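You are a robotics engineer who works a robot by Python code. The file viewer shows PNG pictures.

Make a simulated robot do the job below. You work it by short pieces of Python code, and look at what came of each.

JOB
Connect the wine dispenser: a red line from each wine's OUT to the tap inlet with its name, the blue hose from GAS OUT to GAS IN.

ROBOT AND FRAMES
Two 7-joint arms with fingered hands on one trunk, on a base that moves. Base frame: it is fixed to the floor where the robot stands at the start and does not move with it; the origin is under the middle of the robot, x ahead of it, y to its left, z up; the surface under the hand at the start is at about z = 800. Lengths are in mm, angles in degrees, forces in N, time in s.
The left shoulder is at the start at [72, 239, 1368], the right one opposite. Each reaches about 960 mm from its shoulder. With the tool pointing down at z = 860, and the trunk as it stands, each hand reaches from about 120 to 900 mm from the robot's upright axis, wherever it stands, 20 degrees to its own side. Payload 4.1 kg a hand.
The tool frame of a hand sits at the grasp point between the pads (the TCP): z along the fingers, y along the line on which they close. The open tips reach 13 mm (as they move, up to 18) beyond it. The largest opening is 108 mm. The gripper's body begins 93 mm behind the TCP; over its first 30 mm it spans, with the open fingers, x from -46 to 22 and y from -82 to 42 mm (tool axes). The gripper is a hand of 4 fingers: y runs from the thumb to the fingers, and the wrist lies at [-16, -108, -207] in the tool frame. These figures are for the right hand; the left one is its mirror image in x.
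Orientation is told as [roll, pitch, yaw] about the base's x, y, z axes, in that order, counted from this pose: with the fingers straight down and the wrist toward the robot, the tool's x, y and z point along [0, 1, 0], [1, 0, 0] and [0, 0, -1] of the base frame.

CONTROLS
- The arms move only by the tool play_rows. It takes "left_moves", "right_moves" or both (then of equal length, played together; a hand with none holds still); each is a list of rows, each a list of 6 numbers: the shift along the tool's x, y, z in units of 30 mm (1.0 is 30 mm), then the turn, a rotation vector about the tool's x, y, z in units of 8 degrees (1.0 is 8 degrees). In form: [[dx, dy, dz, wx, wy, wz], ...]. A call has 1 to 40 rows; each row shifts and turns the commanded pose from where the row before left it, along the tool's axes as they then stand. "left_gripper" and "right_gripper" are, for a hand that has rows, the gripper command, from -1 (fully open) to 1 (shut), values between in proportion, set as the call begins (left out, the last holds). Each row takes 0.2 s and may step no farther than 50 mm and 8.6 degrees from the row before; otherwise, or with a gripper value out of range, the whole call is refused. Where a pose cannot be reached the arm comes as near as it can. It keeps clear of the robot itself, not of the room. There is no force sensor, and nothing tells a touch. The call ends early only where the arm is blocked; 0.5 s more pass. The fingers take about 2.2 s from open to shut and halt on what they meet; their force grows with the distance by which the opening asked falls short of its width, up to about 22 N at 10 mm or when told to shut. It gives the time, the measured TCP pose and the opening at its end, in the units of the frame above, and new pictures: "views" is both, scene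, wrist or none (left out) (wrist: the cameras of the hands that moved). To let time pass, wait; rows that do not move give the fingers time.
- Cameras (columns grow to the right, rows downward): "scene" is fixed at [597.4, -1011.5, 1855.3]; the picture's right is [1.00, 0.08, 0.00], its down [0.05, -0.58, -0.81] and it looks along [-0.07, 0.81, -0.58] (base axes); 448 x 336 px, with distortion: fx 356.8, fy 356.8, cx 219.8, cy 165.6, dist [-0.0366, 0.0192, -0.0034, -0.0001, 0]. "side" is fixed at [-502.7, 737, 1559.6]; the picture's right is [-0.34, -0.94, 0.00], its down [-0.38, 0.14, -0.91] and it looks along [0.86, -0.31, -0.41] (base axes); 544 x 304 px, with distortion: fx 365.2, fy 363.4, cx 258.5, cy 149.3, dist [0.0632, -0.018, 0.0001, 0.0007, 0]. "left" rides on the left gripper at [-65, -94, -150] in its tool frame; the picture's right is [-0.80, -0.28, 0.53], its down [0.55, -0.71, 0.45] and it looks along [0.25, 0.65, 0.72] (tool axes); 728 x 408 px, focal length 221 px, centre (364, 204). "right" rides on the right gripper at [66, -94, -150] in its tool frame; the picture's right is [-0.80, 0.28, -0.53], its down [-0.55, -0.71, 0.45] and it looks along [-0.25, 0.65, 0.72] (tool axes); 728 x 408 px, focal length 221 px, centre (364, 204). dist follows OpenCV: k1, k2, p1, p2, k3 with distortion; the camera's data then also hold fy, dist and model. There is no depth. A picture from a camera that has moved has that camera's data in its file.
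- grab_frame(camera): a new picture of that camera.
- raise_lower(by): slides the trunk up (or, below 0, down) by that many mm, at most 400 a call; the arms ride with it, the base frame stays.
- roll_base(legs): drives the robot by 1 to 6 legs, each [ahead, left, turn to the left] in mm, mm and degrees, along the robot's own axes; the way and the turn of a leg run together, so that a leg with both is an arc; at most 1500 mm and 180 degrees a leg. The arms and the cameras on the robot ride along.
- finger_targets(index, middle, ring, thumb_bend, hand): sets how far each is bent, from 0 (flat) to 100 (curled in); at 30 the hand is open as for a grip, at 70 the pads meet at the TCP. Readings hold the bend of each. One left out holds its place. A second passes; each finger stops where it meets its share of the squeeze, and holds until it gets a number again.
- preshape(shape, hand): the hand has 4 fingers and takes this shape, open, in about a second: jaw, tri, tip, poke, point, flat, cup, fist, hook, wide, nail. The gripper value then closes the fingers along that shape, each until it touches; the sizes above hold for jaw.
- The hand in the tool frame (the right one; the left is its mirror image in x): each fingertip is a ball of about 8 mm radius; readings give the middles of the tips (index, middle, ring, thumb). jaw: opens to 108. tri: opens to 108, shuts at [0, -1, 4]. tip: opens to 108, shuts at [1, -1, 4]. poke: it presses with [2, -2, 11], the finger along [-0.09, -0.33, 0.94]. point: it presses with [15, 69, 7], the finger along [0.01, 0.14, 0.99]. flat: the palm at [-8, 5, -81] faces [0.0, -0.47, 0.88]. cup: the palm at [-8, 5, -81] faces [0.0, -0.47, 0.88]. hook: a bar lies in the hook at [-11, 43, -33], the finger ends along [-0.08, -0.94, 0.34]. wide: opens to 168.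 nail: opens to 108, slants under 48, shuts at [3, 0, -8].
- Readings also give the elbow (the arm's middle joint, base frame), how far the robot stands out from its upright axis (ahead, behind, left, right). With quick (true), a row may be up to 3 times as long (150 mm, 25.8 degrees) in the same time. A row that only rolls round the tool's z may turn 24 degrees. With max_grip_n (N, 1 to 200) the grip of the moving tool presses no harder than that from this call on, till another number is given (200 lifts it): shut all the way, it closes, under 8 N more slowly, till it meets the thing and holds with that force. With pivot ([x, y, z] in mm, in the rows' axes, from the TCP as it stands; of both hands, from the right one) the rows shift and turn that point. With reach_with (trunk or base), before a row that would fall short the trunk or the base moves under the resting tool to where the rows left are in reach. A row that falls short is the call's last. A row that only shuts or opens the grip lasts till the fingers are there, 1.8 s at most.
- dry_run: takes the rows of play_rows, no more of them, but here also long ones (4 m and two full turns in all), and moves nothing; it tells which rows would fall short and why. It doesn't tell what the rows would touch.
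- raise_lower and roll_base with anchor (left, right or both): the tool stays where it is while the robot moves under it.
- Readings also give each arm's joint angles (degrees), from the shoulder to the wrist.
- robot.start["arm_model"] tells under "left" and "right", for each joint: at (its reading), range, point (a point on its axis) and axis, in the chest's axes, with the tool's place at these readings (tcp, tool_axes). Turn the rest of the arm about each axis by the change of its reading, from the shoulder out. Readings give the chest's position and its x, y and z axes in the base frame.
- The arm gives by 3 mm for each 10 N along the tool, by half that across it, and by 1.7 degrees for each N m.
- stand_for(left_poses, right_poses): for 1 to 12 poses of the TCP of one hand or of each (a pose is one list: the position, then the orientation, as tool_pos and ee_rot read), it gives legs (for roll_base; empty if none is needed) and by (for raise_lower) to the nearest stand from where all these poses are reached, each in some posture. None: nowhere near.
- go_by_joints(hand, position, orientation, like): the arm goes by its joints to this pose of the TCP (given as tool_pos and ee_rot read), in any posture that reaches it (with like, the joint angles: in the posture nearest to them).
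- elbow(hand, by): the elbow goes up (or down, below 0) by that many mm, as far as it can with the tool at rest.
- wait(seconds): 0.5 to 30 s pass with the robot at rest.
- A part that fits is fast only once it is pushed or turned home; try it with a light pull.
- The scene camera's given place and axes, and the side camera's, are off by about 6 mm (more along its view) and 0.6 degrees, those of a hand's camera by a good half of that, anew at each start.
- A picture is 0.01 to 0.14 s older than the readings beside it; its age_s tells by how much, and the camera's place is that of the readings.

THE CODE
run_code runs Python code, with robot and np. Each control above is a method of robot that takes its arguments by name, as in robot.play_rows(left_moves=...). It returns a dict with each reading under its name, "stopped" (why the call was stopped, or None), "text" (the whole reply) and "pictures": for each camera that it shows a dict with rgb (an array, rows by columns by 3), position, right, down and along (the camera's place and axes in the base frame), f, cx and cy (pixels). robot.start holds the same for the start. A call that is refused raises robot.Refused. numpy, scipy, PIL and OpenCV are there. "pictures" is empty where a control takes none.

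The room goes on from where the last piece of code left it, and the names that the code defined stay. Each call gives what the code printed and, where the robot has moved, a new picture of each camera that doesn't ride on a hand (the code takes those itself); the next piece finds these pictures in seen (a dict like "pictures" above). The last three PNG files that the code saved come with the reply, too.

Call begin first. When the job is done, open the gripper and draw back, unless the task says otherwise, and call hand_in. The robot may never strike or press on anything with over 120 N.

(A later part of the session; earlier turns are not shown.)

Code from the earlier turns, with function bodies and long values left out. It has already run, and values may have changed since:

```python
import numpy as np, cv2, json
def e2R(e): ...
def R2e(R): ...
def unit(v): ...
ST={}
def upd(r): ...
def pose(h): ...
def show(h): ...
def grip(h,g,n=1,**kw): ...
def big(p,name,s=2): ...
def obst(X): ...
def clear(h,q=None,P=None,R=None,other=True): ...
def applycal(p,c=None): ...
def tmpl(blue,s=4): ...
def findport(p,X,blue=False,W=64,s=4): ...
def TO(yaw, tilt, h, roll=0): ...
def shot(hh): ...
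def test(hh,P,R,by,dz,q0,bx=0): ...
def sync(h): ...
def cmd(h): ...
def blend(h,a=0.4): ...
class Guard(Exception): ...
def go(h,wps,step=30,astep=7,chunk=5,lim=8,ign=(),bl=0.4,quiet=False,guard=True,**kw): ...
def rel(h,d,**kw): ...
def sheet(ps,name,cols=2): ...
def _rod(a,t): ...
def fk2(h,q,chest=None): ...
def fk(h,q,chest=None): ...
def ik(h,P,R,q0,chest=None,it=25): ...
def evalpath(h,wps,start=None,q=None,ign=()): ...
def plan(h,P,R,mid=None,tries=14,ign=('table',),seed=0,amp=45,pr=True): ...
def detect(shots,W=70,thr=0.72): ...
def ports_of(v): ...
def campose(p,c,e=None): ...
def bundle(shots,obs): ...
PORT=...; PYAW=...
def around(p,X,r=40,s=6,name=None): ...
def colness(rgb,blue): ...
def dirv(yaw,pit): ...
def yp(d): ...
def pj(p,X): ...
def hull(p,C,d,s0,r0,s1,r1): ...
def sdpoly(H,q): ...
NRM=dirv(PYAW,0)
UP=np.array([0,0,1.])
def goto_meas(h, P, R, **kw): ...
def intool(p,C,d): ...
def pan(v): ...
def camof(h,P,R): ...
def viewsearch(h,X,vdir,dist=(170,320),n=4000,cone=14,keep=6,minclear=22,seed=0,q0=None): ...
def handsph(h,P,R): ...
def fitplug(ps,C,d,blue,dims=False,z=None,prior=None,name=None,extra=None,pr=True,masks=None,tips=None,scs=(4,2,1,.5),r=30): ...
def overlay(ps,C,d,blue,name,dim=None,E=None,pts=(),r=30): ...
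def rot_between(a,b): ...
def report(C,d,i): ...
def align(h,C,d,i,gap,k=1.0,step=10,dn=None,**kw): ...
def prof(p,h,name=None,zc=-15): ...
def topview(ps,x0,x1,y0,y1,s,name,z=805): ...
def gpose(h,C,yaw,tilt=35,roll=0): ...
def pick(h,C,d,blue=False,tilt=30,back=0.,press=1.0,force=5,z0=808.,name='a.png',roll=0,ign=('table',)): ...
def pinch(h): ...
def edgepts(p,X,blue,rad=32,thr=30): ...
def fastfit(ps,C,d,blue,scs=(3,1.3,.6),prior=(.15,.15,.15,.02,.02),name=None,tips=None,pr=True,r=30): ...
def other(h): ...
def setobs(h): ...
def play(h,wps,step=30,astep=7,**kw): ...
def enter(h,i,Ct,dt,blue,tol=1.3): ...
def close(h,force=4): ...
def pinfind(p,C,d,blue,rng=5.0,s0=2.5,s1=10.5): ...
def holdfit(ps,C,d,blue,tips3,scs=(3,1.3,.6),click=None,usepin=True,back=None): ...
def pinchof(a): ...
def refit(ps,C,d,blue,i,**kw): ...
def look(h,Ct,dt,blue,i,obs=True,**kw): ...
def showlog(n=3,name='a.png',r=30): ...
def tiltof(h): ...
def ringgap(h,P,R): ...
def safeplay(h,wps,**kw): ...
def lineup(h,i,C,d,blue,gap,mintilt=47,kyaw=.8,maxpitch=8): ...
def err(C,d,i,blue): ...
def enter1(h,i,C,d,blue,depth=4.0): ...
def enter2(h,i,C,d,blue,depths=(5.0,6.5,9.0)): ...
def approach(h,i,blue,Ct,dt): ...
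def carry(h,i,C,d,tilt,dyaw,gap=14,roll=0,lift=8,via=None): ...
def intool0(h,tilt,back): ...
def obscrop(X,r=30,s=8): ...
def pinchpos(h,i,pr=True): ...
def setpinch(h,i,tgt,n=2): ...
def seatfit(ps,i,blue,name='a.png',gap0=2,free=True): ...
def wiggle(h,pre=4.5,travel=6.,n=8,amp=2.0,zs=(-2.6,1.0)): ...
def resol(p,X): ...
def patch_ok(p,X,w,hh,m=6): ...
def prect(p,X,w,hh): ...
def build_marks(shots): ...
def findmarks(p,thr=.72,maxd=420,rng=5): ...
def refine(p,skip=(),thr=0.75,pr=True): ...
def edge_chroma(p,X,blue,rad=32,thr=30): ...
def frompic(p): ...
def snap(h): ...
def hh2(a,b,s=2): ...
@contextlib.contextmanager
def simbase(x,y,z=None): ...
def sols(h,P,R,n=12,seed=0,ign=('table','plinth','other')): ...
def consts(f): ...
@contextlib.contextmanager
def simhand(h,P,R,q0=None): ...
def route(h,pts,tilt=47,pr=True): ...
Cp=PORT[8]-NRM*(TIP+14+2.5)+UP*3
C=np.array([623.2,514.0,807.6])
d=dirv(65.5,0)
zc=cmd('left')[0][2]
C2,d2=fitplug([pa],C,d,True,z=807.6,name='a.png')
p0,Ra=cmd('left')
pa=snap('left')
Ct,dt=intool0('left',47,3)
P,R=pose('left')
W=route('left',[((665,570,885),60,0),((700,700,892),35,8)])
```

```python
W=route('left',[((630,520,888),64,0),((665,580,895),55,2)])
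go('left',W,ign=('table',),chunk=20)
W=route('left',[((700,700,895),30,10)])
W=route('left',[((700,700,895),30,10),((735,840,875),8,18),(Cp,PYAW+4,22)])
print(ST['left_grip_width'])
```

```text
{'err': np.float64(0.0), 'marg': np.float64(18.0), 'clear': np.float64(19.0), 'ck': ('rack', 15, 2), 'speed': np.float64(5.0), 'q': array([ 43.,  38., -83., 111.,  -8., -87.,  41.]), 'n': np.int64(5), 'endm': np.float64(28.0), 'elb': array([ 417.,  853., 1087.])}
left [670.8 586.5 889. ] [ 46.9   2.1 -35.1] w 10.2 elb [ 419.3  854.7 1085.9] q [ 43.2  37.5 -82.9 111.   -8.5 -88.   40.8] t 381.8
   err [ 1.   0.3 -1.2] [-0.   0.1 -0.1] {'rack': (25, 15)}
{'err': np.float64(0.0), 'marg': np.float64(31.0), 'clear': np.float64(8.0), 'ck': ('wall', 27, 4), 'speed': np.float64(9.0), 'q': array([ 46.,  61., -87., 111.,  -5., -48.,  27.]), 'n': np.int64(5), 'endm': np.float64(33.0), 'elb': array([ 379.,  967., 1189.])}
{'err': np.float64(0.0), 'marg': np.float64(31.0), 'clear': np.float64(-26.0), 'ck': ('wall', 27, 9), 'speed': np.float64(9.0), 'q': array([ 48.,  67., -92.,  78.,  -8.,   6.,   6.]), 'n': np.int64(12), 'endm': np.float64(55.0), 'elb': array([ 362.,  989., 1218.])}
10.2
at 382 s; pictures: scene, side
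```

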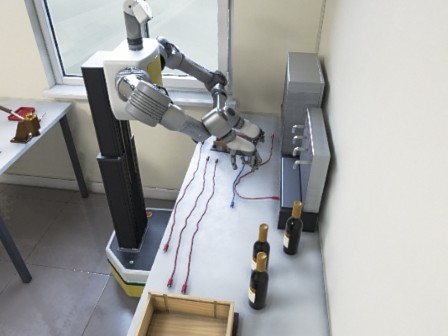

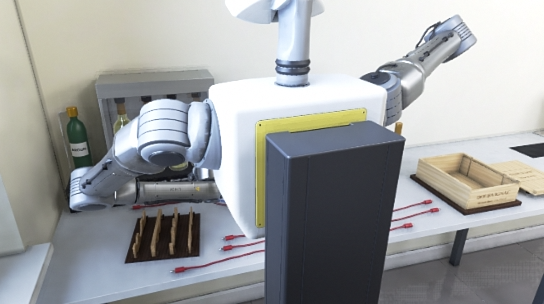

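```python
def elb(h,by):
    r=robot.elbow(hand=h,by=by); upd(r)
    p,R=pose(h); c,Rc=cmd(h); print('elbow',r['stopped'],ST[h+'_elbow'],np.round(ST[h+'_joint angles']),'dp',(p-c).round(1),{k:(round(v[0]),v[1]) for k,v in clear(h).items() if v[0]<50})
W=route('left',[((685,640,895),42,6)])
go('left',W,ign=('table',),chunk=20)
elb('left',-90)
W=route('left',[((700,700,895),30,10),((735,840,875),8,18),(Cp,PYAW+4,22)])
print(ST['left_grip_width'])
```

```text
{'err': np.float64(0.0), 'marg': np.float64(31.0), 'clear': np.float64(27.0), 'ck': ('rack', 15, 0), 'speed': np.float64(7.0), 'q': array([ 45.,  51., -84., 113.,  -6., -68.,  34.]), 'n': np.int64(3), 'endm': np.float64(31.0), 'elb': array([ 401.,  921., 1139.])}
left [693.2 645.8 889.3] [ 46.9   5.9 -47.8] w 10.3 elb [ 397.9  922.9 1137.9] q [ 44.7  50.4 -84.5 113.   -6.1 -68.5  34.2] t 383.5
   err [ 2.4  0.6 -0.9] [-0.1  0.   0.2] {'rack': (31, 15)}
elbow None [342.5, 901.4, 1049.7] [ 28.  42. -62. 112.  -8. -69.  14.] dp [ 0.  -1.6 -1.4] {'rack': (30, 15)}
{'err': np.float64(0.0), 'marg': np.float64(32.0), 'clear': np.float64(-29.0), 'ck': ('wall', 27, 7), 'speed': np.float64(8.0), 'q': array([ 49.,  68., -93.,  85.,  27.,  -1., -28.]), 'n': np.int64(10), 'endm': np.float64(54.0), 'elb': array([ 364.,  989., 1226.])}
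10.5
at 385 s; pictures: scene, side
```

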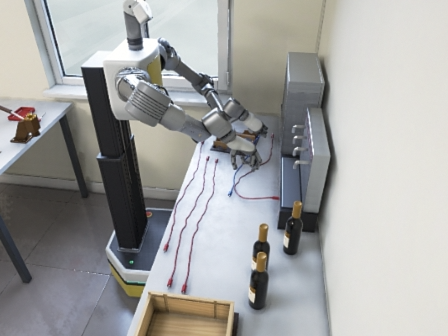

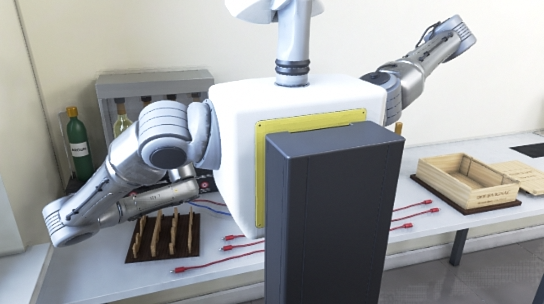

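```python
C9=PORT[9]-NRM*14
for bx,by,bz in [(100,370,1303),(100,340,1303),(140,370,1303),(100,370,1400),(100,370,1220)]:
  with simbase(bx,by,bz):
    q,e=ik('left',*cmd('left'),np.array(ST['left_joint angles']),it=60)
    W=[gpose('left',np.array(c,float),y,47,ro) for c,y,ro in [((700,700,895),30,10),((735,840,875),8,18),(Cp,PYAW+4,22)]]
    e=evalpath('left',W,q=q,ign=('table','plinth','rack','cab'))
    print(bx,by,bz,e['ck'],round(e['clear']),round(e['marg']),e['q'].round(),e['elb'].round(),round(e['err'],1))
    W.append(gpose('left',C9-NRM*20,PYAW,47,55))
    e=evalpath('left',W,q=q,ign=('table','plinth','rack','cab'))
    print('     ',e['ck'],round(e['clear']),round(e['marg']),e['q'].round(),e['elb'].round(),round(e['err'],1))
```

```text
100 370 1303 ('wall', 27, 6) 25 31 [ 47.  72. -95.  79.  19.  10. -21.] [ 362.  935. 1236.] 0.1
      ('wall', 0, 14) 22 31 [  54.   69. -107.   74.    9.  -10.  -27.] [ 388.  921. 1245.] 0.1
100 340 1303 ('wall', 30, 8) 50 33 [ 47.  72. -96.  74.  16.  15. -18.] [ 360.  906. 1235.] 0.1
      ('wall', 0, 14) 22 33 [  53.   69. -108.   68.    5.   -4.  -24.] [ 385.  893. 1242.] 0.1
140 370 1303 ('wall', 27, 7) 12 26 [ 38.  76. -86.  85.   8.   7. -15.] [ 362.  953. 1232.] 0.0
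      ('wall', 27, 7) 12 26 [  51.   74. -105.   80.   -1.  -12.  -21.] [ 400.  939. 1253.] 0.0
100 370 1400 ('wall', 30, 7) 48 47 [ 32.  57. -76.  55.  -9.  20.  -6.] [ 353.  894. 1221.] 0.0
      ('wall', 0, 14) 22 46 [ 41.  56. -95.  48. -20.   1.  -5.] [ 388.  882. 1240.] 0.0
100 370 1220 ('wall', 27, 6) 12 21 [  71.   79. -117.   96.   62.    5.  -55.] [ 375.  936. 1256.] 0.1
      ('wall', 27, 6) 12 21 [ 55.  78. -96.  90.  36. -21. -59.] [ 357.  945. 1207.] 0.1
at 385 s; pictures: none, as the robot has not moved
```

```python
def rollto(x,y,anchor=None):
    bx,by,hd=ST['robot x, y, heading']; c,s=np.cos(np.radians(hd)),np.sin(np.radians(hd))
    dx,dy=x-bx,y-by
    kw={'anchor':anchor} if anchor else {}
    r=robot.roll_base(legs=[[float(c*dx+s*dy),float(-s*dx+c*dy),float(-hd)]],**kw); upd(r); sync('left'); sync('right')
    print('base',r['stopped'],ST['robot x, y, heading'],ST['chest position'])
rollto(98,345,'left'); show('left'); show('right')
W=route('left',[((700,700,895),30,10),((735,840,875),8,18),(Cp,PYAW+4,22)])
go('left',W,ign=('table',),chunk=6)
pa=snap('left'); big(pa,'a.png',1)
```

```text
base None [101.4, 347.8, -0.1] [101.2, 348.0, 1304.6]
left [693.6 647.3 889.7] [ 46.9   5.9 -48.1] w 10.1 elb [ 307.5  873.9 1089.3] q [ 21.4  54.5 -57.7 115.8  -6.9 -58.6  14. ] t 387.8
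right [ 623.    35.3 1039.5] [0.  0.1 0.2] w 53.6 elb [ 344.8 -221.4 1424.2] q [  94.9   87.1 -127.6  138.4   22.5  -48.3  102.5] t 387.8
{'err': np.float64(0.0), 'marg': np.float64(36.0), 'clear': np.float64(32.0), 'ck': ('rack', 10, 5), 'speed': np.float64(10.0), 'q': array([ 47.,  72., -96.,  75.,  18.,  14., -20.]), 'n': np.int64(9), 'endm': np.float64(51.0), 'elb': array([ 361.,  914., 1237.])}
left [762.9 863.3 838.2] [ 47.1  21.6 -89.7] w 0.0 elb [ 358.2  923.1 1238.7] q [ 46.9  72.6 -95.5  77.4  17.9  12.3 -20.1] t 391.6
   err [-1.  -1.9 -0.4] [-0.4 -0.1 -0.1] {'plinth': (35, 14), 'table': (31, 14)}
at 392 s; pictures: scene, side, a.png
```

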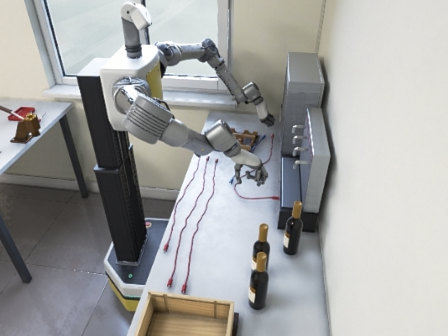

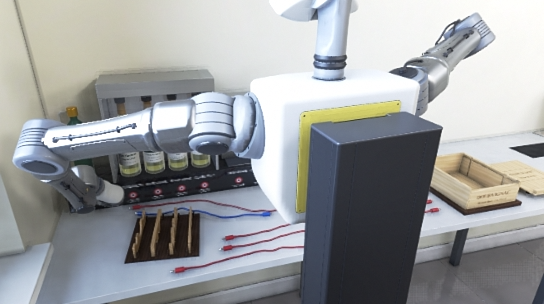

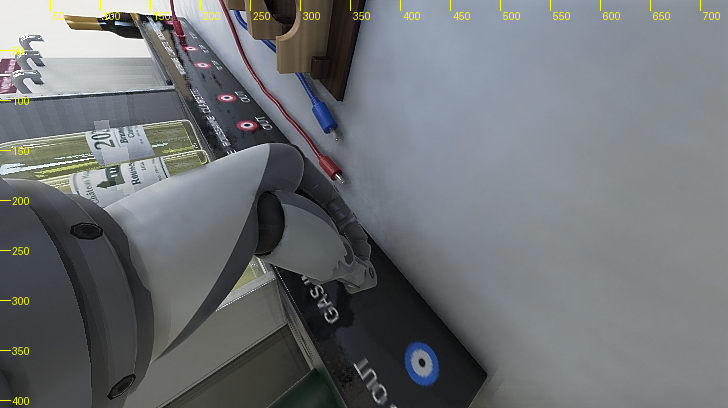

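```python
grip('left',0.48,max_grip_n=200)
go('left',[gpose('left',np.array([700,850,940.]),10,40,15)],ign=('table',))
go('right',plan('right',np.array([640,420,960.]),e2R([0,10,10])))
pa=refine(snap('left')); pb=refine(snap('right'),skip=(1,))
big(pa,'a.png',1); big(pb,'b.png',1)
topview([pb],500,820,230,830,1.8,'c.png',805)
```

```text
left [704.6 851.7 934.3] [ 39.9  14.9 -80. ] w 27.9 elb [ 313.   945.6 1337.8] q [  60.5   88.3 -106.3  100.5   19.5    4.    -3.6] t 394.1
   err [-2.3 -0.5 -0. ] [-0.1  0.1  0. ] {'wall': (35, 30)}
plan right {'err': np.float64(0.0), 'marg': np.float64(10.0), 'clear': np.float64(80.0), 'ck': ('cab', 10, 13), 'speed': np.float64(6.0), 'q': array([ 100.,   24., -115.,  113.,   51.,  -56.,  118.]), 'n': np.int64(14), 'endm': np.float64(31.0), 'elb': array([ 568.,  113., 1382.])}
right [640.9 418.9 960.8] [ 0.   9.8 10. ] w 53.6 elb [ 569.8  106.2 1382.3] q [  99.3   25.2 -115.2  114.3   49.9  -56.6  118.4] t 399.0
   err [ 0.9 -1.1  0.8] [ 0.  -0.2  0. ] {}
refine left ports [4, 5, 6, 7, 8, 9] marks 5 e [ 1.6  0.9 -0.1 -0.1 -0.  -0.1] med res 0.04 px
refine right ports [0, 4, 5, 6, 7] marks 2 e [-0.1 -0.6  0.6 -0.1 -0.1  0.1] med res 0.05 px
at 399 s; pictures: scene, side, a.png, b.png, c.png
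```

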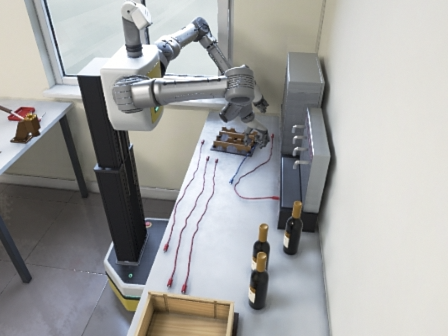

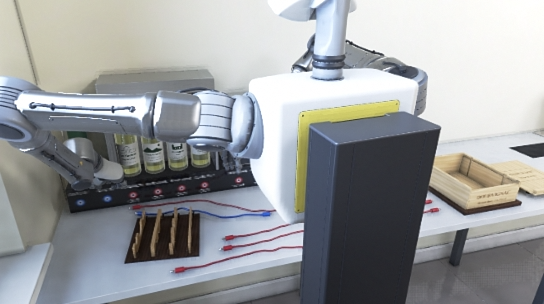

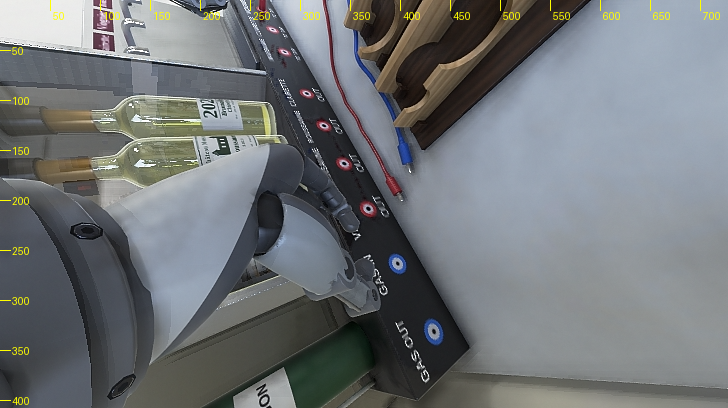

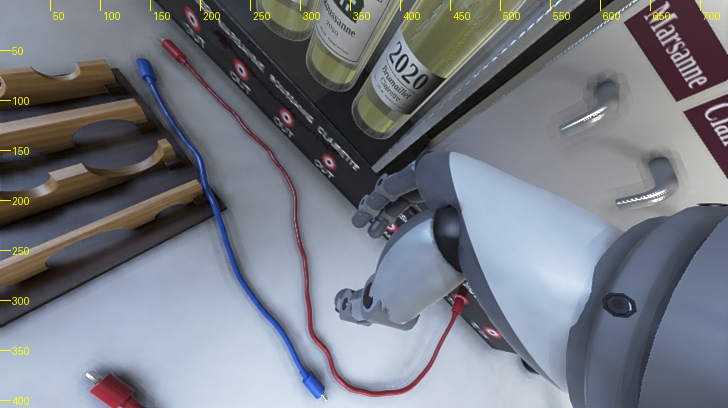

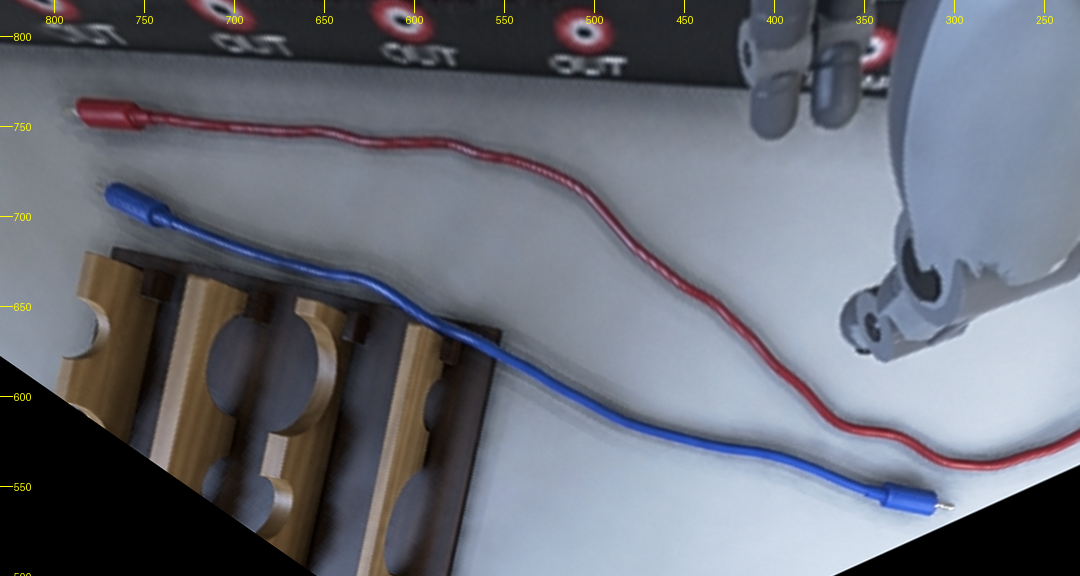

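```python
def TO2(yaw,tilt,h,opt=1,roll=0):
    return TO(yaw,tilt,h,roll) if opt==1 else TO(yaw+180,-tilt,h,-roll)
def gp(h,C,yaw,tilt,opt=1,roll=0,pt=None):
    R=TO2(yaw,tilt,h,opt,roll)
    if pt is None: pt=np.array([2.0 if h=='right' else -2.0,-0.5,-8.1])
    return np.array(C,float)-R@np.array(pt,float),R
print(ST['left_fingertips'],pinch('left'))
print(gp('left',[543,325,808],-100,25,2)[0],R2e(gp('left',[543,325,808],-100,25,2)[1]))
go('right',plan('right',np.array([560,110,960.]),e2R([25,0,0])))
W=plan('left',*gp('left',[543,325,900],-100,25,2))
go('left',W)
pa=refine(snap('left'),skip=(1,)); pb=refine(snap('right'),skip=(1,))
C,d=fitplug([pa,pb],np.array([543,325,807.6]),dirv(-100,0),True,name='a.png'); big(pb,'b.png',1)
```

```text
[[-1.7, 22.5, -7.0], [9.7, -3.9, -51.1], [27.1, -8.1, -59.7], [0.1, -22.7, -9.2]] [699.1 849.8 940. ]
[543.2 323.3 799.8] [-25.   0. -10.]
plan right {'err': np.float64(0.0), 'marg': np.float64(11.0), 'clear': np.float64(94.0), 'ck': ('cab', 10, 0), 'speed': np.float64(8.0), 'q': array([  60.,   85., -110.,  133.,  -15.,  -33.,  135.]), 'n': np.int64(12), 'endm': np.float64(11.0), 'elb': array([ 330., -244., 1327.])}
right [559.4 108.9 961.1] [25.1 -0.1 -0.1] w 53.6 elb [ 321.8 -247.3 1328.5] q [  53.6   84.6 -105.2  132.1  -15.7  -33.   133.8] t 404.2
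   err [-0.6 -1.1  1.1] [ 0.1 -0.1 -0.1] {}
plan left {'err': np.float64(0.0), 'marg': np.float64(19.0), 'clear': np.float64(40.0), 'ck': ('wall', 27, 0), 'speed': np.float64(10.0), 'q': array([ 36.,  38., -83., 124.,   0., -63., 102.]), 'n': np.int64(21), 'endm': np.float64(20.0), 'elb': array([ 398.,  776., 1077.])}
left [543.8 323.  888.7] [-24.5   0.  -10.1] w 27.9 elb [ 404.5  778.6 1070.2] q [ 37.7  38.6 -83.3 125.9   1.5 -65.2 102.2] t 412.1
   err [ 0.6 -0.3 -3.1] [ 0.5 -0.1 -0.1] {}
refine left ports [0, 2] marks 12 e [-0.2 -0.4  0.2  0.1 -0.  -0. ] med res 0.06 px
refine right ports [2, 3] marks 4 e [-0.7 -1.  -0.3  0.   0.1  0. ] med res 0.07 px
plug [543.3 327.4 808. ] yaw/pitch [-100.8   -4.2]  n [37, 64] med [0.12, 0.06]
at 412 s; pictures: scene, side, a.png, b.png
```

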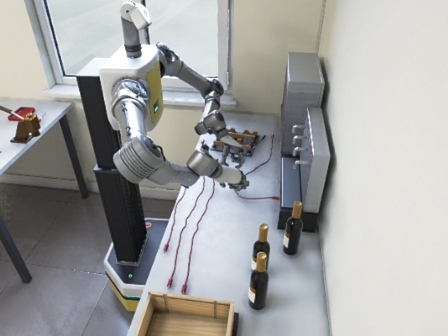

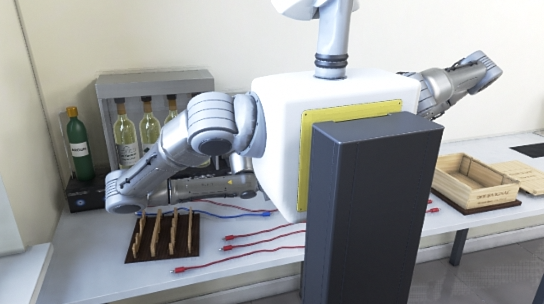

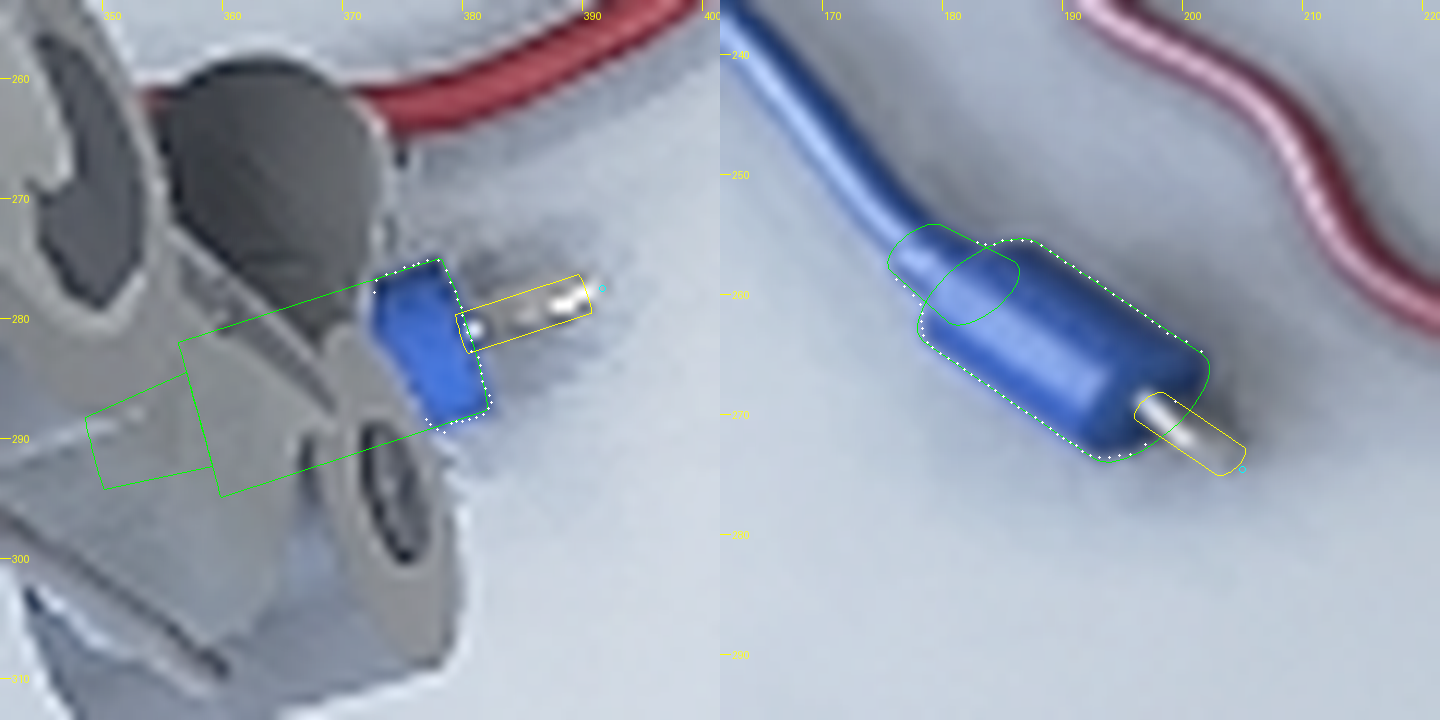

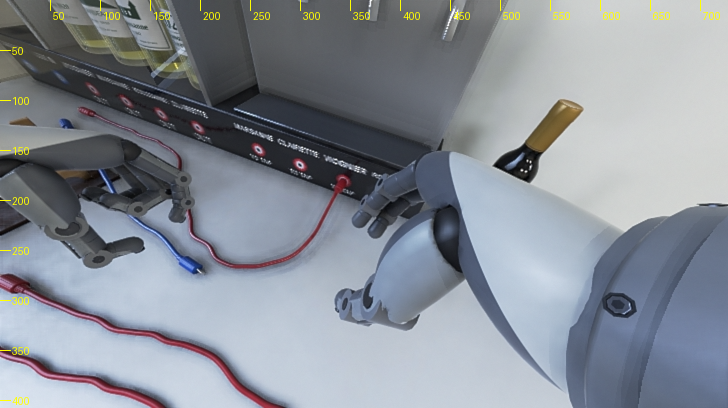

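```python
C=np.array([543.2,327.2,807.6]); d=dirv(-100.8,0)
P,R=gp('left',C-d*3+UP*1.9,-100.8,25,2)
print({k:(round(v[0]),v[1]) for k,v in clear('left',P=P,R=R).items() if v[0]<40})
go('left',[(P+UP*20,R)],ign=('table',),quiet=True)
goto_meas('left',P+UP*5,R,ign=('table',))
rel('left',-UP*6.5,ign=('table',),step=4,bl=0.7)
pa=snap('left'); pb=refine(snap('right'),skip=(1,))
sheet([around(pa,C,40,9),around(pb,C,40,9)],'a.png')
print(P)
```

```text
{'table': (0, 14)}
left [543.2 329.  807.4] [-24.9   0.1 -10.9] w 27.9 elb [ 372.1  775.1 1034.6] q [ 31.1  36.6 -84.3 113.6  -5.5 -53.6 101.9] t 414.4
   err [-0.1 -0.6  1. ] [ 0.2  0.1 -0.2] {'table': (6, 14)}
left [543.3 330.3 801.5] [-24.9   0.1 -10.9] w 28.6 elb [ 367.1  773.3 1032.3] q [ 30.7  36.4 -84.2 112.7  -5.9 -52.9 101.8] t 415.0
   err [0.  0.9 1.2] [ 0.1  0.1 -0.1] {'table': (1, 14)}
refine right ports [2, 3] marks 4 e [-0.7 -0.7 -0.3  0.   0.1  0. ] med res 0.07 px
Traceback (most recent call last):
  File "code98", line 8, in <module>
    sheet([around(pa,C,40,9),around(pb,C,40,9)],'a.png')
    ~~~~~^^^^^^^^^^^^^^^^^^^^^^^^^^^^^^^^^^^^^^^^^^^^^^^
  File "code15", line 38, in sheet
    ims=[p['rgb'] if isinstance(p,dict) else np.array(p) for p in ps]
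                                             ~~~~~~~~^^^
ValueError: setting an array element with a sequence. The requested array has an inhomogeneous shape after 1 dimensions. The detected shape was (2,) + inhomogeneous part.
at 415 s; pictures: scene, side
```

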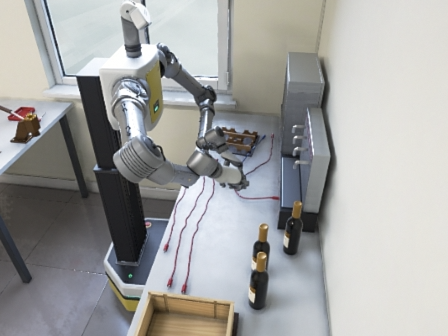

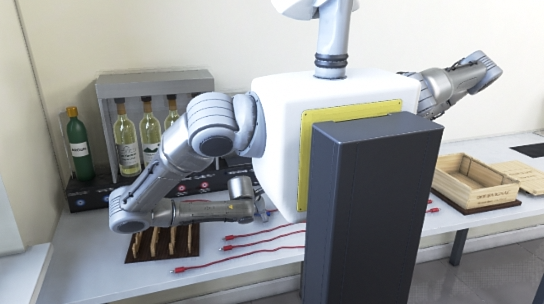

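```python
from PIL import Image, ImageDraw
def cr(p,X,r=40,s=8):
    u,v=np.ravel(pj(p,np.array(X,float)))[:2]; u,v=int(round(u)),int(round(v))
    return Image.fromarray(p['rgb']).crop((u-r,v-r,u+r,v+r)).resize((2*r*s,2*r*s),Image.BICUBIC)
def sh(ims,name='a.png',cols=2):
    w=max(i.size[0] for i in ims); hh_=max(i.size[1] for i in ims); n=len(ims); cols=min(cols,n)
    o=Image.new('RGB',(w*cols,hh_*((n+cols-1)//cols)))
    for k,i in enumerate(ims): o.paste(i,((k%cols)*w,(k//cols)*hh_))
    o.save(name)
res=viewsearch('right',C+UP*15,unit(np.array([-0.18,-0.9,0.42])),dist=(130,260),n=8000,cone=16,minclear=18)
```

```text
-16 [677. 272. 912.] [-44. -47.  82.] px [ 73. 111.] v [-20. -90.  40.] D 158 cl 55 m 37
-21 [672. 258. 888.] [-21. -51.  60.] px [ 88. 171.] v [-28. -87.  40.] D 163 cl 52 m 24
-21 [689. 300. 883.] [-49. -25.  87.] px [175.  43.] v [-11. -88.  46.] D 141 cl 57 m 39
-24 [654. 360. 882.] [ 29. -56.  46.] px [158. 367.] v [ -6. -84.  54.] D 134 cl 23 m 34
-27 [673. 204. 888.] [-24. -32.  55.] px [93. 93.] v [-24. -81.  53.] D 205 cl 60 m 42
-28 [641. 261. 947.] [-54. -53.  93.] px [ 69. 183.] v [-31. -87.  38.] D 184 cl 63 m 32
at 415 s; pictures: none, as the robot has not moved
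```

```python
go('right',plan('right',np.array([672,258,895.]),e2R([-21,-51,60])))
pb0=refine(snap('right'),skip=(1,)); 
r=grip('left',1,n=1,max_grip_n=5); print(ST['left_grip_width'],ST['left_fingertips'],ST['t'])
pb1=snap('right')
sh([cr(pb0,C+UP*10,50,7),cr(pb1,C+UP*10,50,7)])
```

```text
plan right {'err': np.float64(0.0), 'marg': np.float64(18.0), 'clear': np.float64(77.0), 'ck': ('plinth', 14, 15), 'speed': np.float64(12.0), 'q': array([  0.,  21., -26.,  92., -53.,  20.,  57.]), 'n': np.int64(16), 'endm': np.float64(44.0), 'elb': array([196., -17., 942.])}
right [671.8 259.3 898.5] [-20.9 -51.1  59.8] w 53.6 elb [193.2 -19.3 944.1] q [ -0.3  21.3 -25.6  93.2 -51.9  19.2  57.1] t 421.3
   err [-0.2  1.3  3.5] [ 0.1  0.  -0.1] {}
refine right ports [3, 4, 5] marks 13 e [-0.  -0.7 -0.7 -0.1  0.  -0.1] med res 0.05 px
13.6 [[-1.8, 14.2, -8.0], [9.7, -3.9, -51.1], [27.1, -8.1, -59.7], [-0.8, -15.2, -8.5]] 422.0
at 422 s; pictures: scene, side, a.png
```

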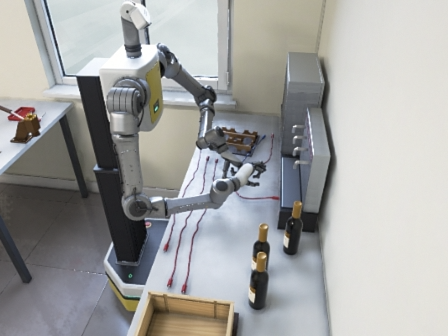

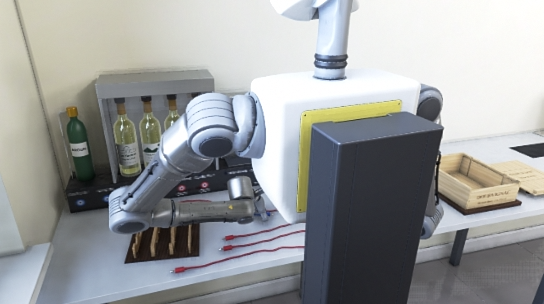

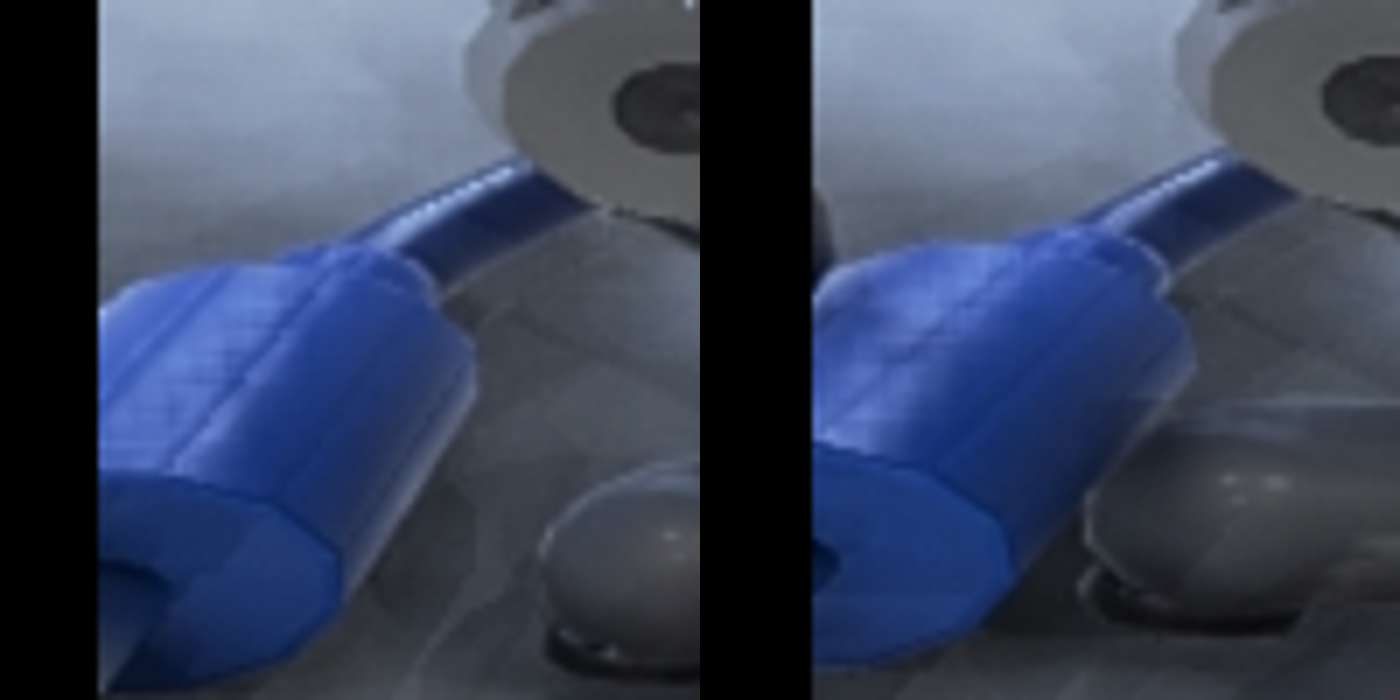

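```python
from scipy.spatial.transform import Rotation as Rot
def turncam(h,p,X,u,v,frac=1.0):
    c=np.array(p['position']); a=unit(np.array(X)-c)
    b=unit(np.array(p['along'])+np.array(p['right'])*(u-364)/221+np.array(p['down'])*(v-204)/221)
    ax=np.cross(b,a); ang=np.arcsin(np.linalg.norm(ax)); Q=Rot.from_rotvec(unit(ax)*ang*frac).as_matrix()
    P,R=cmd(h); return c+Q@(P-c),Q@R
P,R=turncam('right',pb1,C+UP*10,125,171)
print(P.round(),{k:(round(v[0]),v[1]) for k,v in clear('right',P=P,R=R).items() if v[0]<60})
go('right',[(P,R)],quiet=True)
pb2=snap('right'); w2=(ST['left_grip_width'],ST['t'])
p0,Ra=cmd('left'); play('left',[(p0+UP*8,Ra),(p0+UP*16,Ra)],step=30)
pb3=snap('right'); print(w2,ST['left_grip_width'],ST['left_fingertips'],ST['t'])
r=robot.wait(seconds=8); upd(r); pb4=snap('right'); print(ST['left_grip_width'],ST['t'])
r=robot.wait(seconds=12); upd(r); pb5=snap('right'); print(ST['left_grip_width'],ST['t'])
sh([cr(pb2,C+UP*3,60,5)]+[cr(p,C+UP*18,60,5) for p in (pb3,pb4,pb5)])
```

```text
[667. 263. 870.] {'table': (39, 15)}
(11.2, 422.9) 10.9 [[-2.6, 12.9, -7.3], [8.4, -3.0, -59.0], [26.9, -6.9, -67.1], [-0.5, -13.2, -9.2]] 423.8
11.3 431.9
10.9 443.9
at 444 s; pictures: scene, side, a.png
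```

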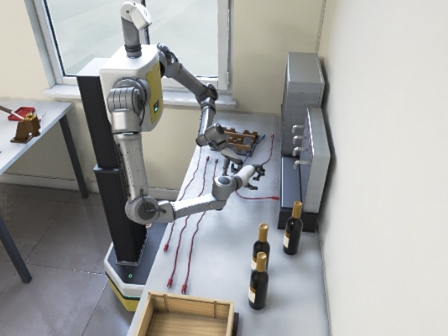

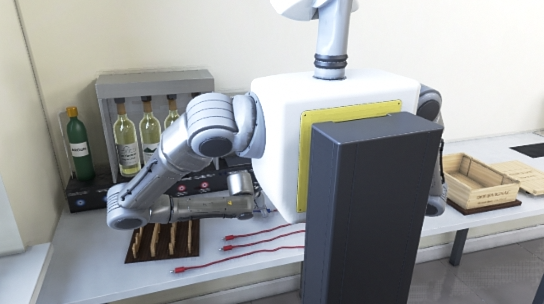

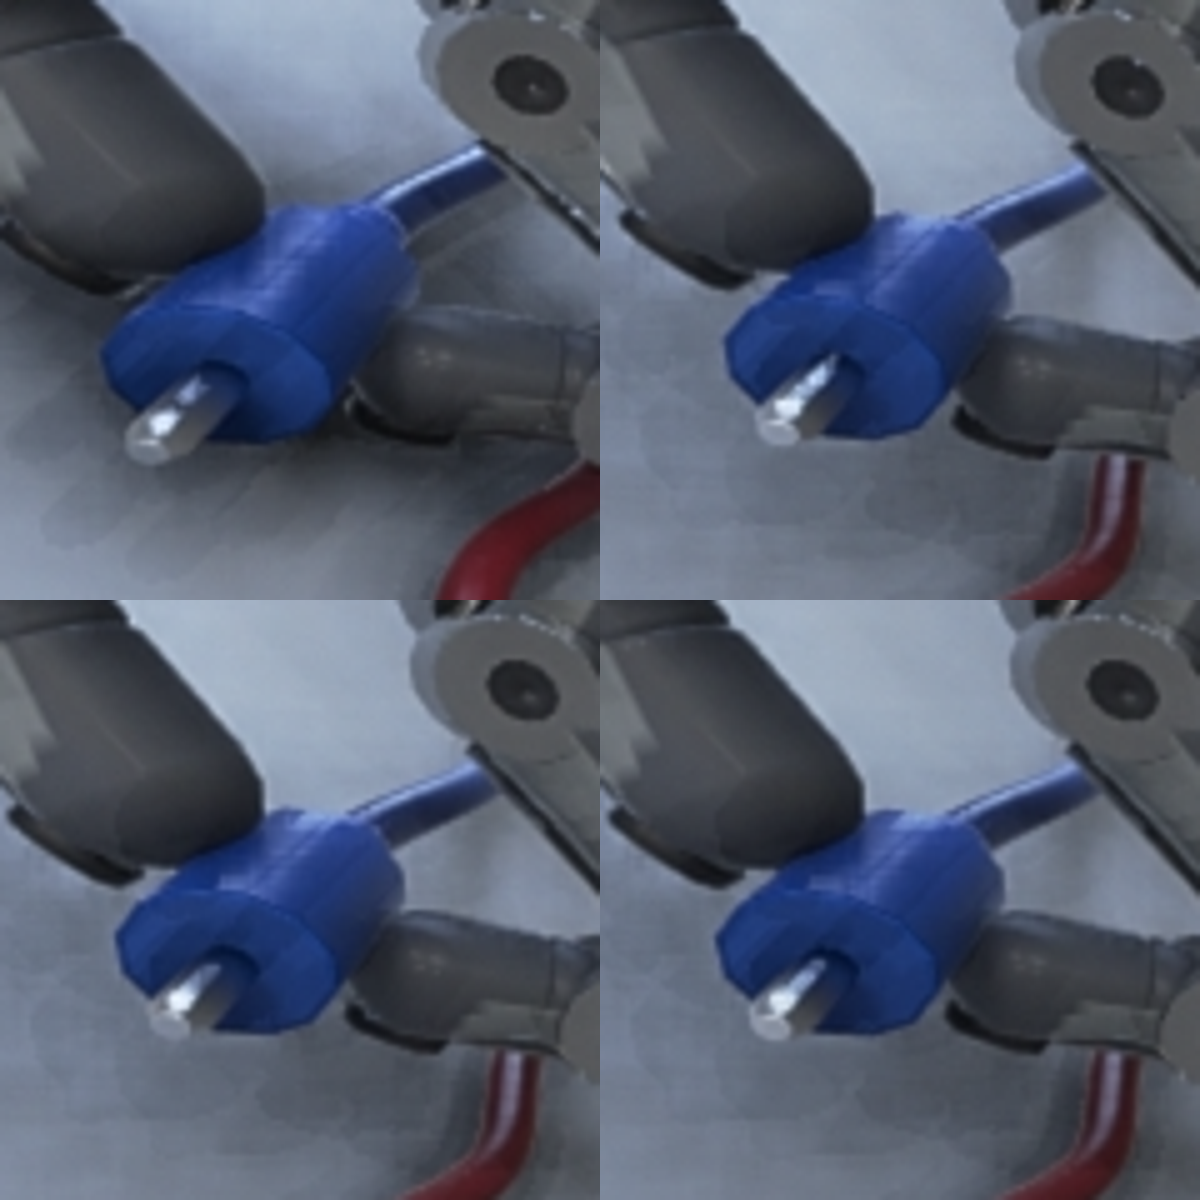

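```python
for bx,by in [(100,348),(100,480),(20,560)]:
  with simbase(bx,by):
    for i,roll in [(8,0),(9,0),(9,20)]:
        P,R=gp('left',PORT[i]-NRM*23,PYAW,28,2,roll)
        s=sols('left',P,R,n=14,ign=('table','plinth','other'))
        s.sort(key=lambda a:-a[3])
        print((bx,by),i,roll,np.round(R2e(R)),'wrist',(P+R@np.array([16,-108,-207])).round(0),len(s),s[:2])
```

```text
(100, 348) 8 0 [-28.   0.  86.] wrist [ 660.  762. 1007.] 14 [(6, 'cab', 0, 43, [20, 20, 0, 74, -19, -69, 103]), (6, 'cab', 0, 43, [20, 36, -24, 77, -3, -72, 122])]
(100, 348) 9 0 [-28.   0.  86.] wrist [ 666.  852. 1007.] 14 [(10, 'cab', 0, 53, [22, 40, -20, 67, 2, -62, 117]), (10, 'cab', 0, 53, [22, 42, -24, 67, 4, -61, 119])]
(100, 348) 9 20 [-28. -20.  86.] wrist [663. 801. 961.] 14 [(6, 'cab', 0, 50, [21, 32, -18, 59, -29, -60, 122]), (6, 'cab', 0, 48, [21, 25, -5, 58, -38, -56, 115])]
(100, 480) 8 0 [-28.   0.  86.] wrist [ 660.  762. 1007.] 14 [(6, 'cab', 0, 34, [20, 11, -9, 79, -27, -78, 111]), (6, 'cab', 0, 33, [20, 20, -21, 81, -18, -82, 120])]
(100, 480) 9 0 [-28.   0.  86.] wrist [ 666.  852. 1007.] 14 [(10, 'cab', 0, 40, [20, 17, -3, 75, -22, -71, 106]), (10, 'cab', 0, 39, [21, 31, -23, 78, -8, -76, 121])]
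(100, 480) 9 20 [-28. -20.  86.] wrist [663. 801. 961.] 14 [(6, 'cab', 0, 41, [20, 18, -13, 67, -41, -70, 118]), (6, 'cab', 0, 40, [20, 24, -22, 69, -34, -75, 123])]
(20, 560) 8 0 [-28.   0.  86.] wrist [ 660.  762. 1007.] 14 [(6, 'cab', 0, 35, [34, 12, -25, 61, -19, -79, 126]), (6, 'cab', 0, 35, [34, 14, -28, 61, -17, -80, 127])]
(20, 560) 9 0 [-28.   0.  86.] wrist [ 666.  852. 1007.] 14 [(10, 'cab', 0, 41, [34, 22, -27, 60, -11, -74, 125]), (10, 'cab', 0, 41, [34, 23, -29, 60, -9, -74, 126])]
(20, 560) 9 20 [-28. -20.  86.] wrist [663. 801. 961.] 13 [(6, 'cab', 0, 39, [36, 18, -34, 49, -29, -76, 131]), (6, 'cab', 0, 39, [35, 16, -29, 48, -33, -74, 130])]
at 444 s; pictures: none, as the robot has not moved
```

```python
go('right',plan('right',np.array([560,-20,1080.]),e2R([0,0,30])),quiet=True)
def own(h,r=32,s=6):
    p=snap(h); P,R=pose(h); im=cr(p,P+R@np.array([-4 if h=='left' else 4,0,-6.]),r,s)
    ImageDraw.Draw(im).text((4,4),'t %.0f w %.1f'%(ST['t'],ST[h+'_grip_width']),fill=(255,255,0)); return im
ims=[own('left')]
for c,yw in [((540,250,835),-100),((560,180,845),-90),((570,230,900),-85)]:
    go('left',[gp('left',c,yw,25,2)],ign=('table',),chunk=20,step=20,quiet=True); ims.append(own('left'))
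sh(ims,'a.png',4); show('left')
```

```text
plan right {'err': np.float64(0.0), 'marg': np.float64(2.0), 'clear': np.float64(81.0), 'ck': ('plinth', 14, 0), 'speed': np.float64(15.0), 'q': array([  91.,  108., -116.,  142.,   56.,  -28.,   38.]), 'n': np.int64(16), 'endm': np.float64(2.0), 'elb': array([ 210., -258., 1425.])}
left [572.4 228.  891.5] [-24.8  -0.1   5. ] w 8.3 elb [ 408.8  650.2 1010. ] q [ 36.3  17.6 -78.6 113.5  -2.9 -82.7 108. ] t 455.3
at 456 s; pictures: scene, side, a.png
```

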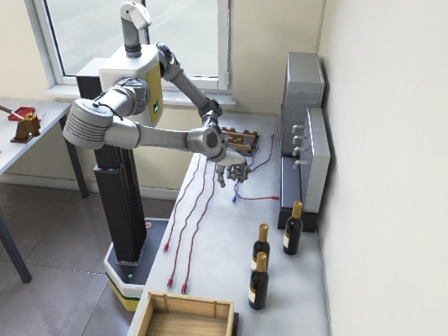

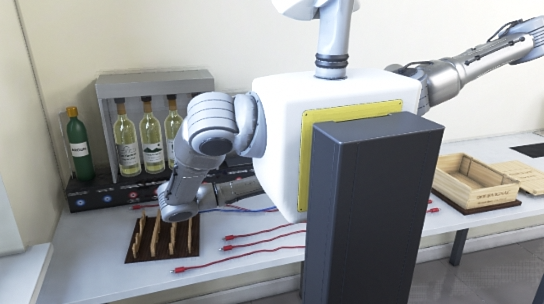

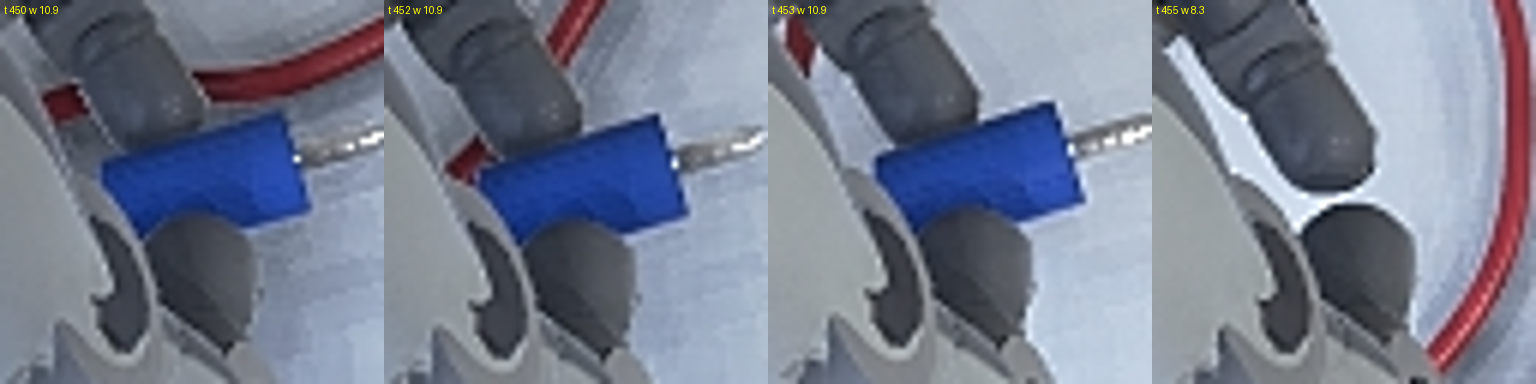

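```python
grip('left',0.48,max_grip_n=200)
go('left',plan('left',np.array([560,430,1000.]),e2R([-10,0,0])),quiet=True)
go('right',plan('right',np.array([600,150,1020.]),e2R([10,0,10])),quiet=True)
pa=refine(snap('left'),skip=(1,)); pb=refine(snap('right'),skip=(1,))
big(pa,'a.png',1)
topview([pb],480,820,150,750,1.8,'c.png',805)
```

```text
plan left {'err': np.float64(0.0), 'marg': np.float64(0.0), 'clear': np.float64(80.0), 'ck': ('rack', 27, 0), 'speed': np.float64(7.0), 'q': array([ 38.,  43., -65., 144.,  16., -98.,  91.]), 'n': np.int64(8), 'endm': np.float64(0.0), 'elb': array([ 406.,  800., 1092.])}
plan right {'err': np.float64(0.0), 'marg': np.float64(3.0), 'clear': np.float64(123.0), 'ck': ('tower', 5, 3), 'speed': np.float64(14.0), 'q': array([  71.,   78., -101.,  141.,   21.,  -51.,  101.]), 'n': np.int64(9), 'endm': np.float64(3.0), 'elb': array([ 389., -217., 1341.])}
refine left ports [0, 2, 3] marks 5 e [-0.4  0.2 -0.3  0.1  0.1 -0. ] med res 0.09 px
refine right ports [2, 3] marks 3 e [-0.5 -0.8 -0.1 -0.   0.   0. ] med res 0.07 px
at 463 s; pictures: scene, side, a.png, c.png
```

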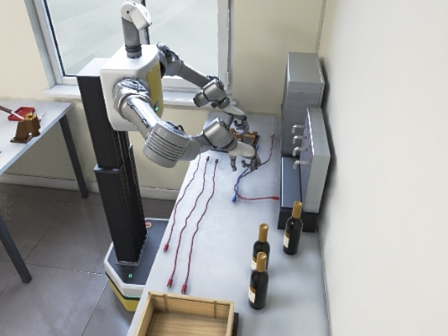

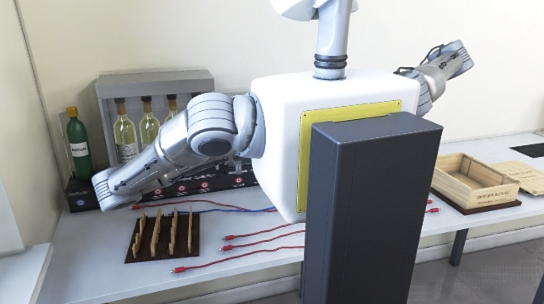

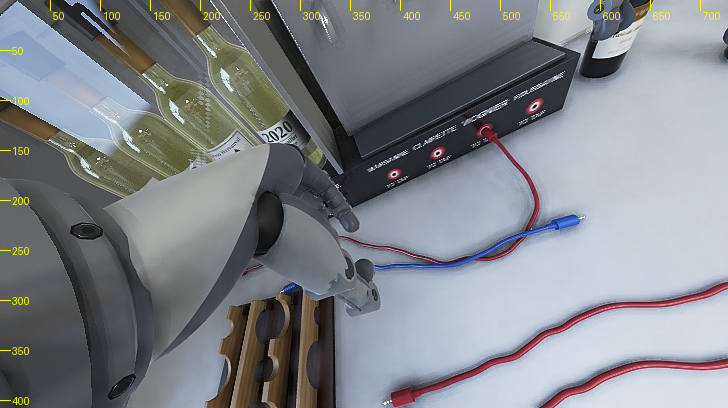

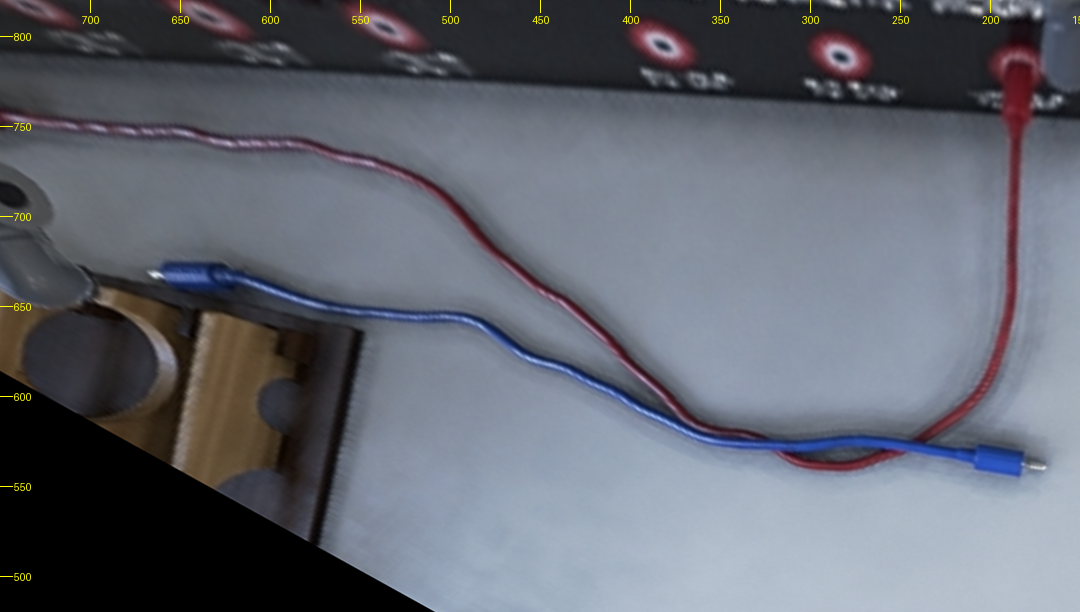

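```python
def npick(h,C,d,tilt,opt=1,back=2.5,force=4,press=1.3,ign=('table',),close_=True):
    yaw=yp(d)[0]
    if ST[h+'_shape']!='nail':
        r=robot.preshape(shape='nail',hand=h); upd(r); grip(h,0.48,max_grip_n=200)
    elif abs(ST[h+'_grip_width']-28)>2: grip(h,0.48,max_grip_n=200)
    P,R=gp(h,np.array([C[0],C[1],809.5])-dirv(yaw,0)*back,yaw,tilt,opt)
    if np.linalg.norm(cmd(h)[0]-P)>60: go(h,plan(h,P+UP*35,R,pr=False),ign=ign,quiet=True)
    go(h,[(P+UP*18,R)],ign=ign,quiet=True)
    goto_meas(h,P+UP*5,R,ign=ign,quiet=True)
    rel(h,-UP*(5+press),ign=ign,step=4,bl=0.7,quiet=True)
    print('down',(pose(h)[0]-P).round(1))
    if close_: close(h,force)
C,d=fitplug([pa,pb],np.array([565,196,807.6]),dirv(-97,0),True,name='b.png')
go('left',plan('left',np.array([600,520,1000.]),e2R([-10,0,0]),pr=False),quiet=True)
npick('right',C,d,25)
pts=[((567,196,822),-97),((640,130,845),-85),((645,10,832),-92),((590,-100,820),-112),((535,-190,815),-112)]
W=[gp('right',c,y,25) for c,y in pts]
e=evalpath('right',W,ign=('table',)); print(e['ck'],e['clear'],e['marg'])
```

```text
plug [563.4 194.5 809.6] yaw/pitch [-98.9  -2.8]  n [105, 78] med [0.07, 0.1]
down [ 0.7 -0.5 -0.7]
closed 12.9 t 476.9
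('bot1', 10, 16) 27.692018001030476 4.304794741646816
at 477 s; pictures: scene, side, b.png
```

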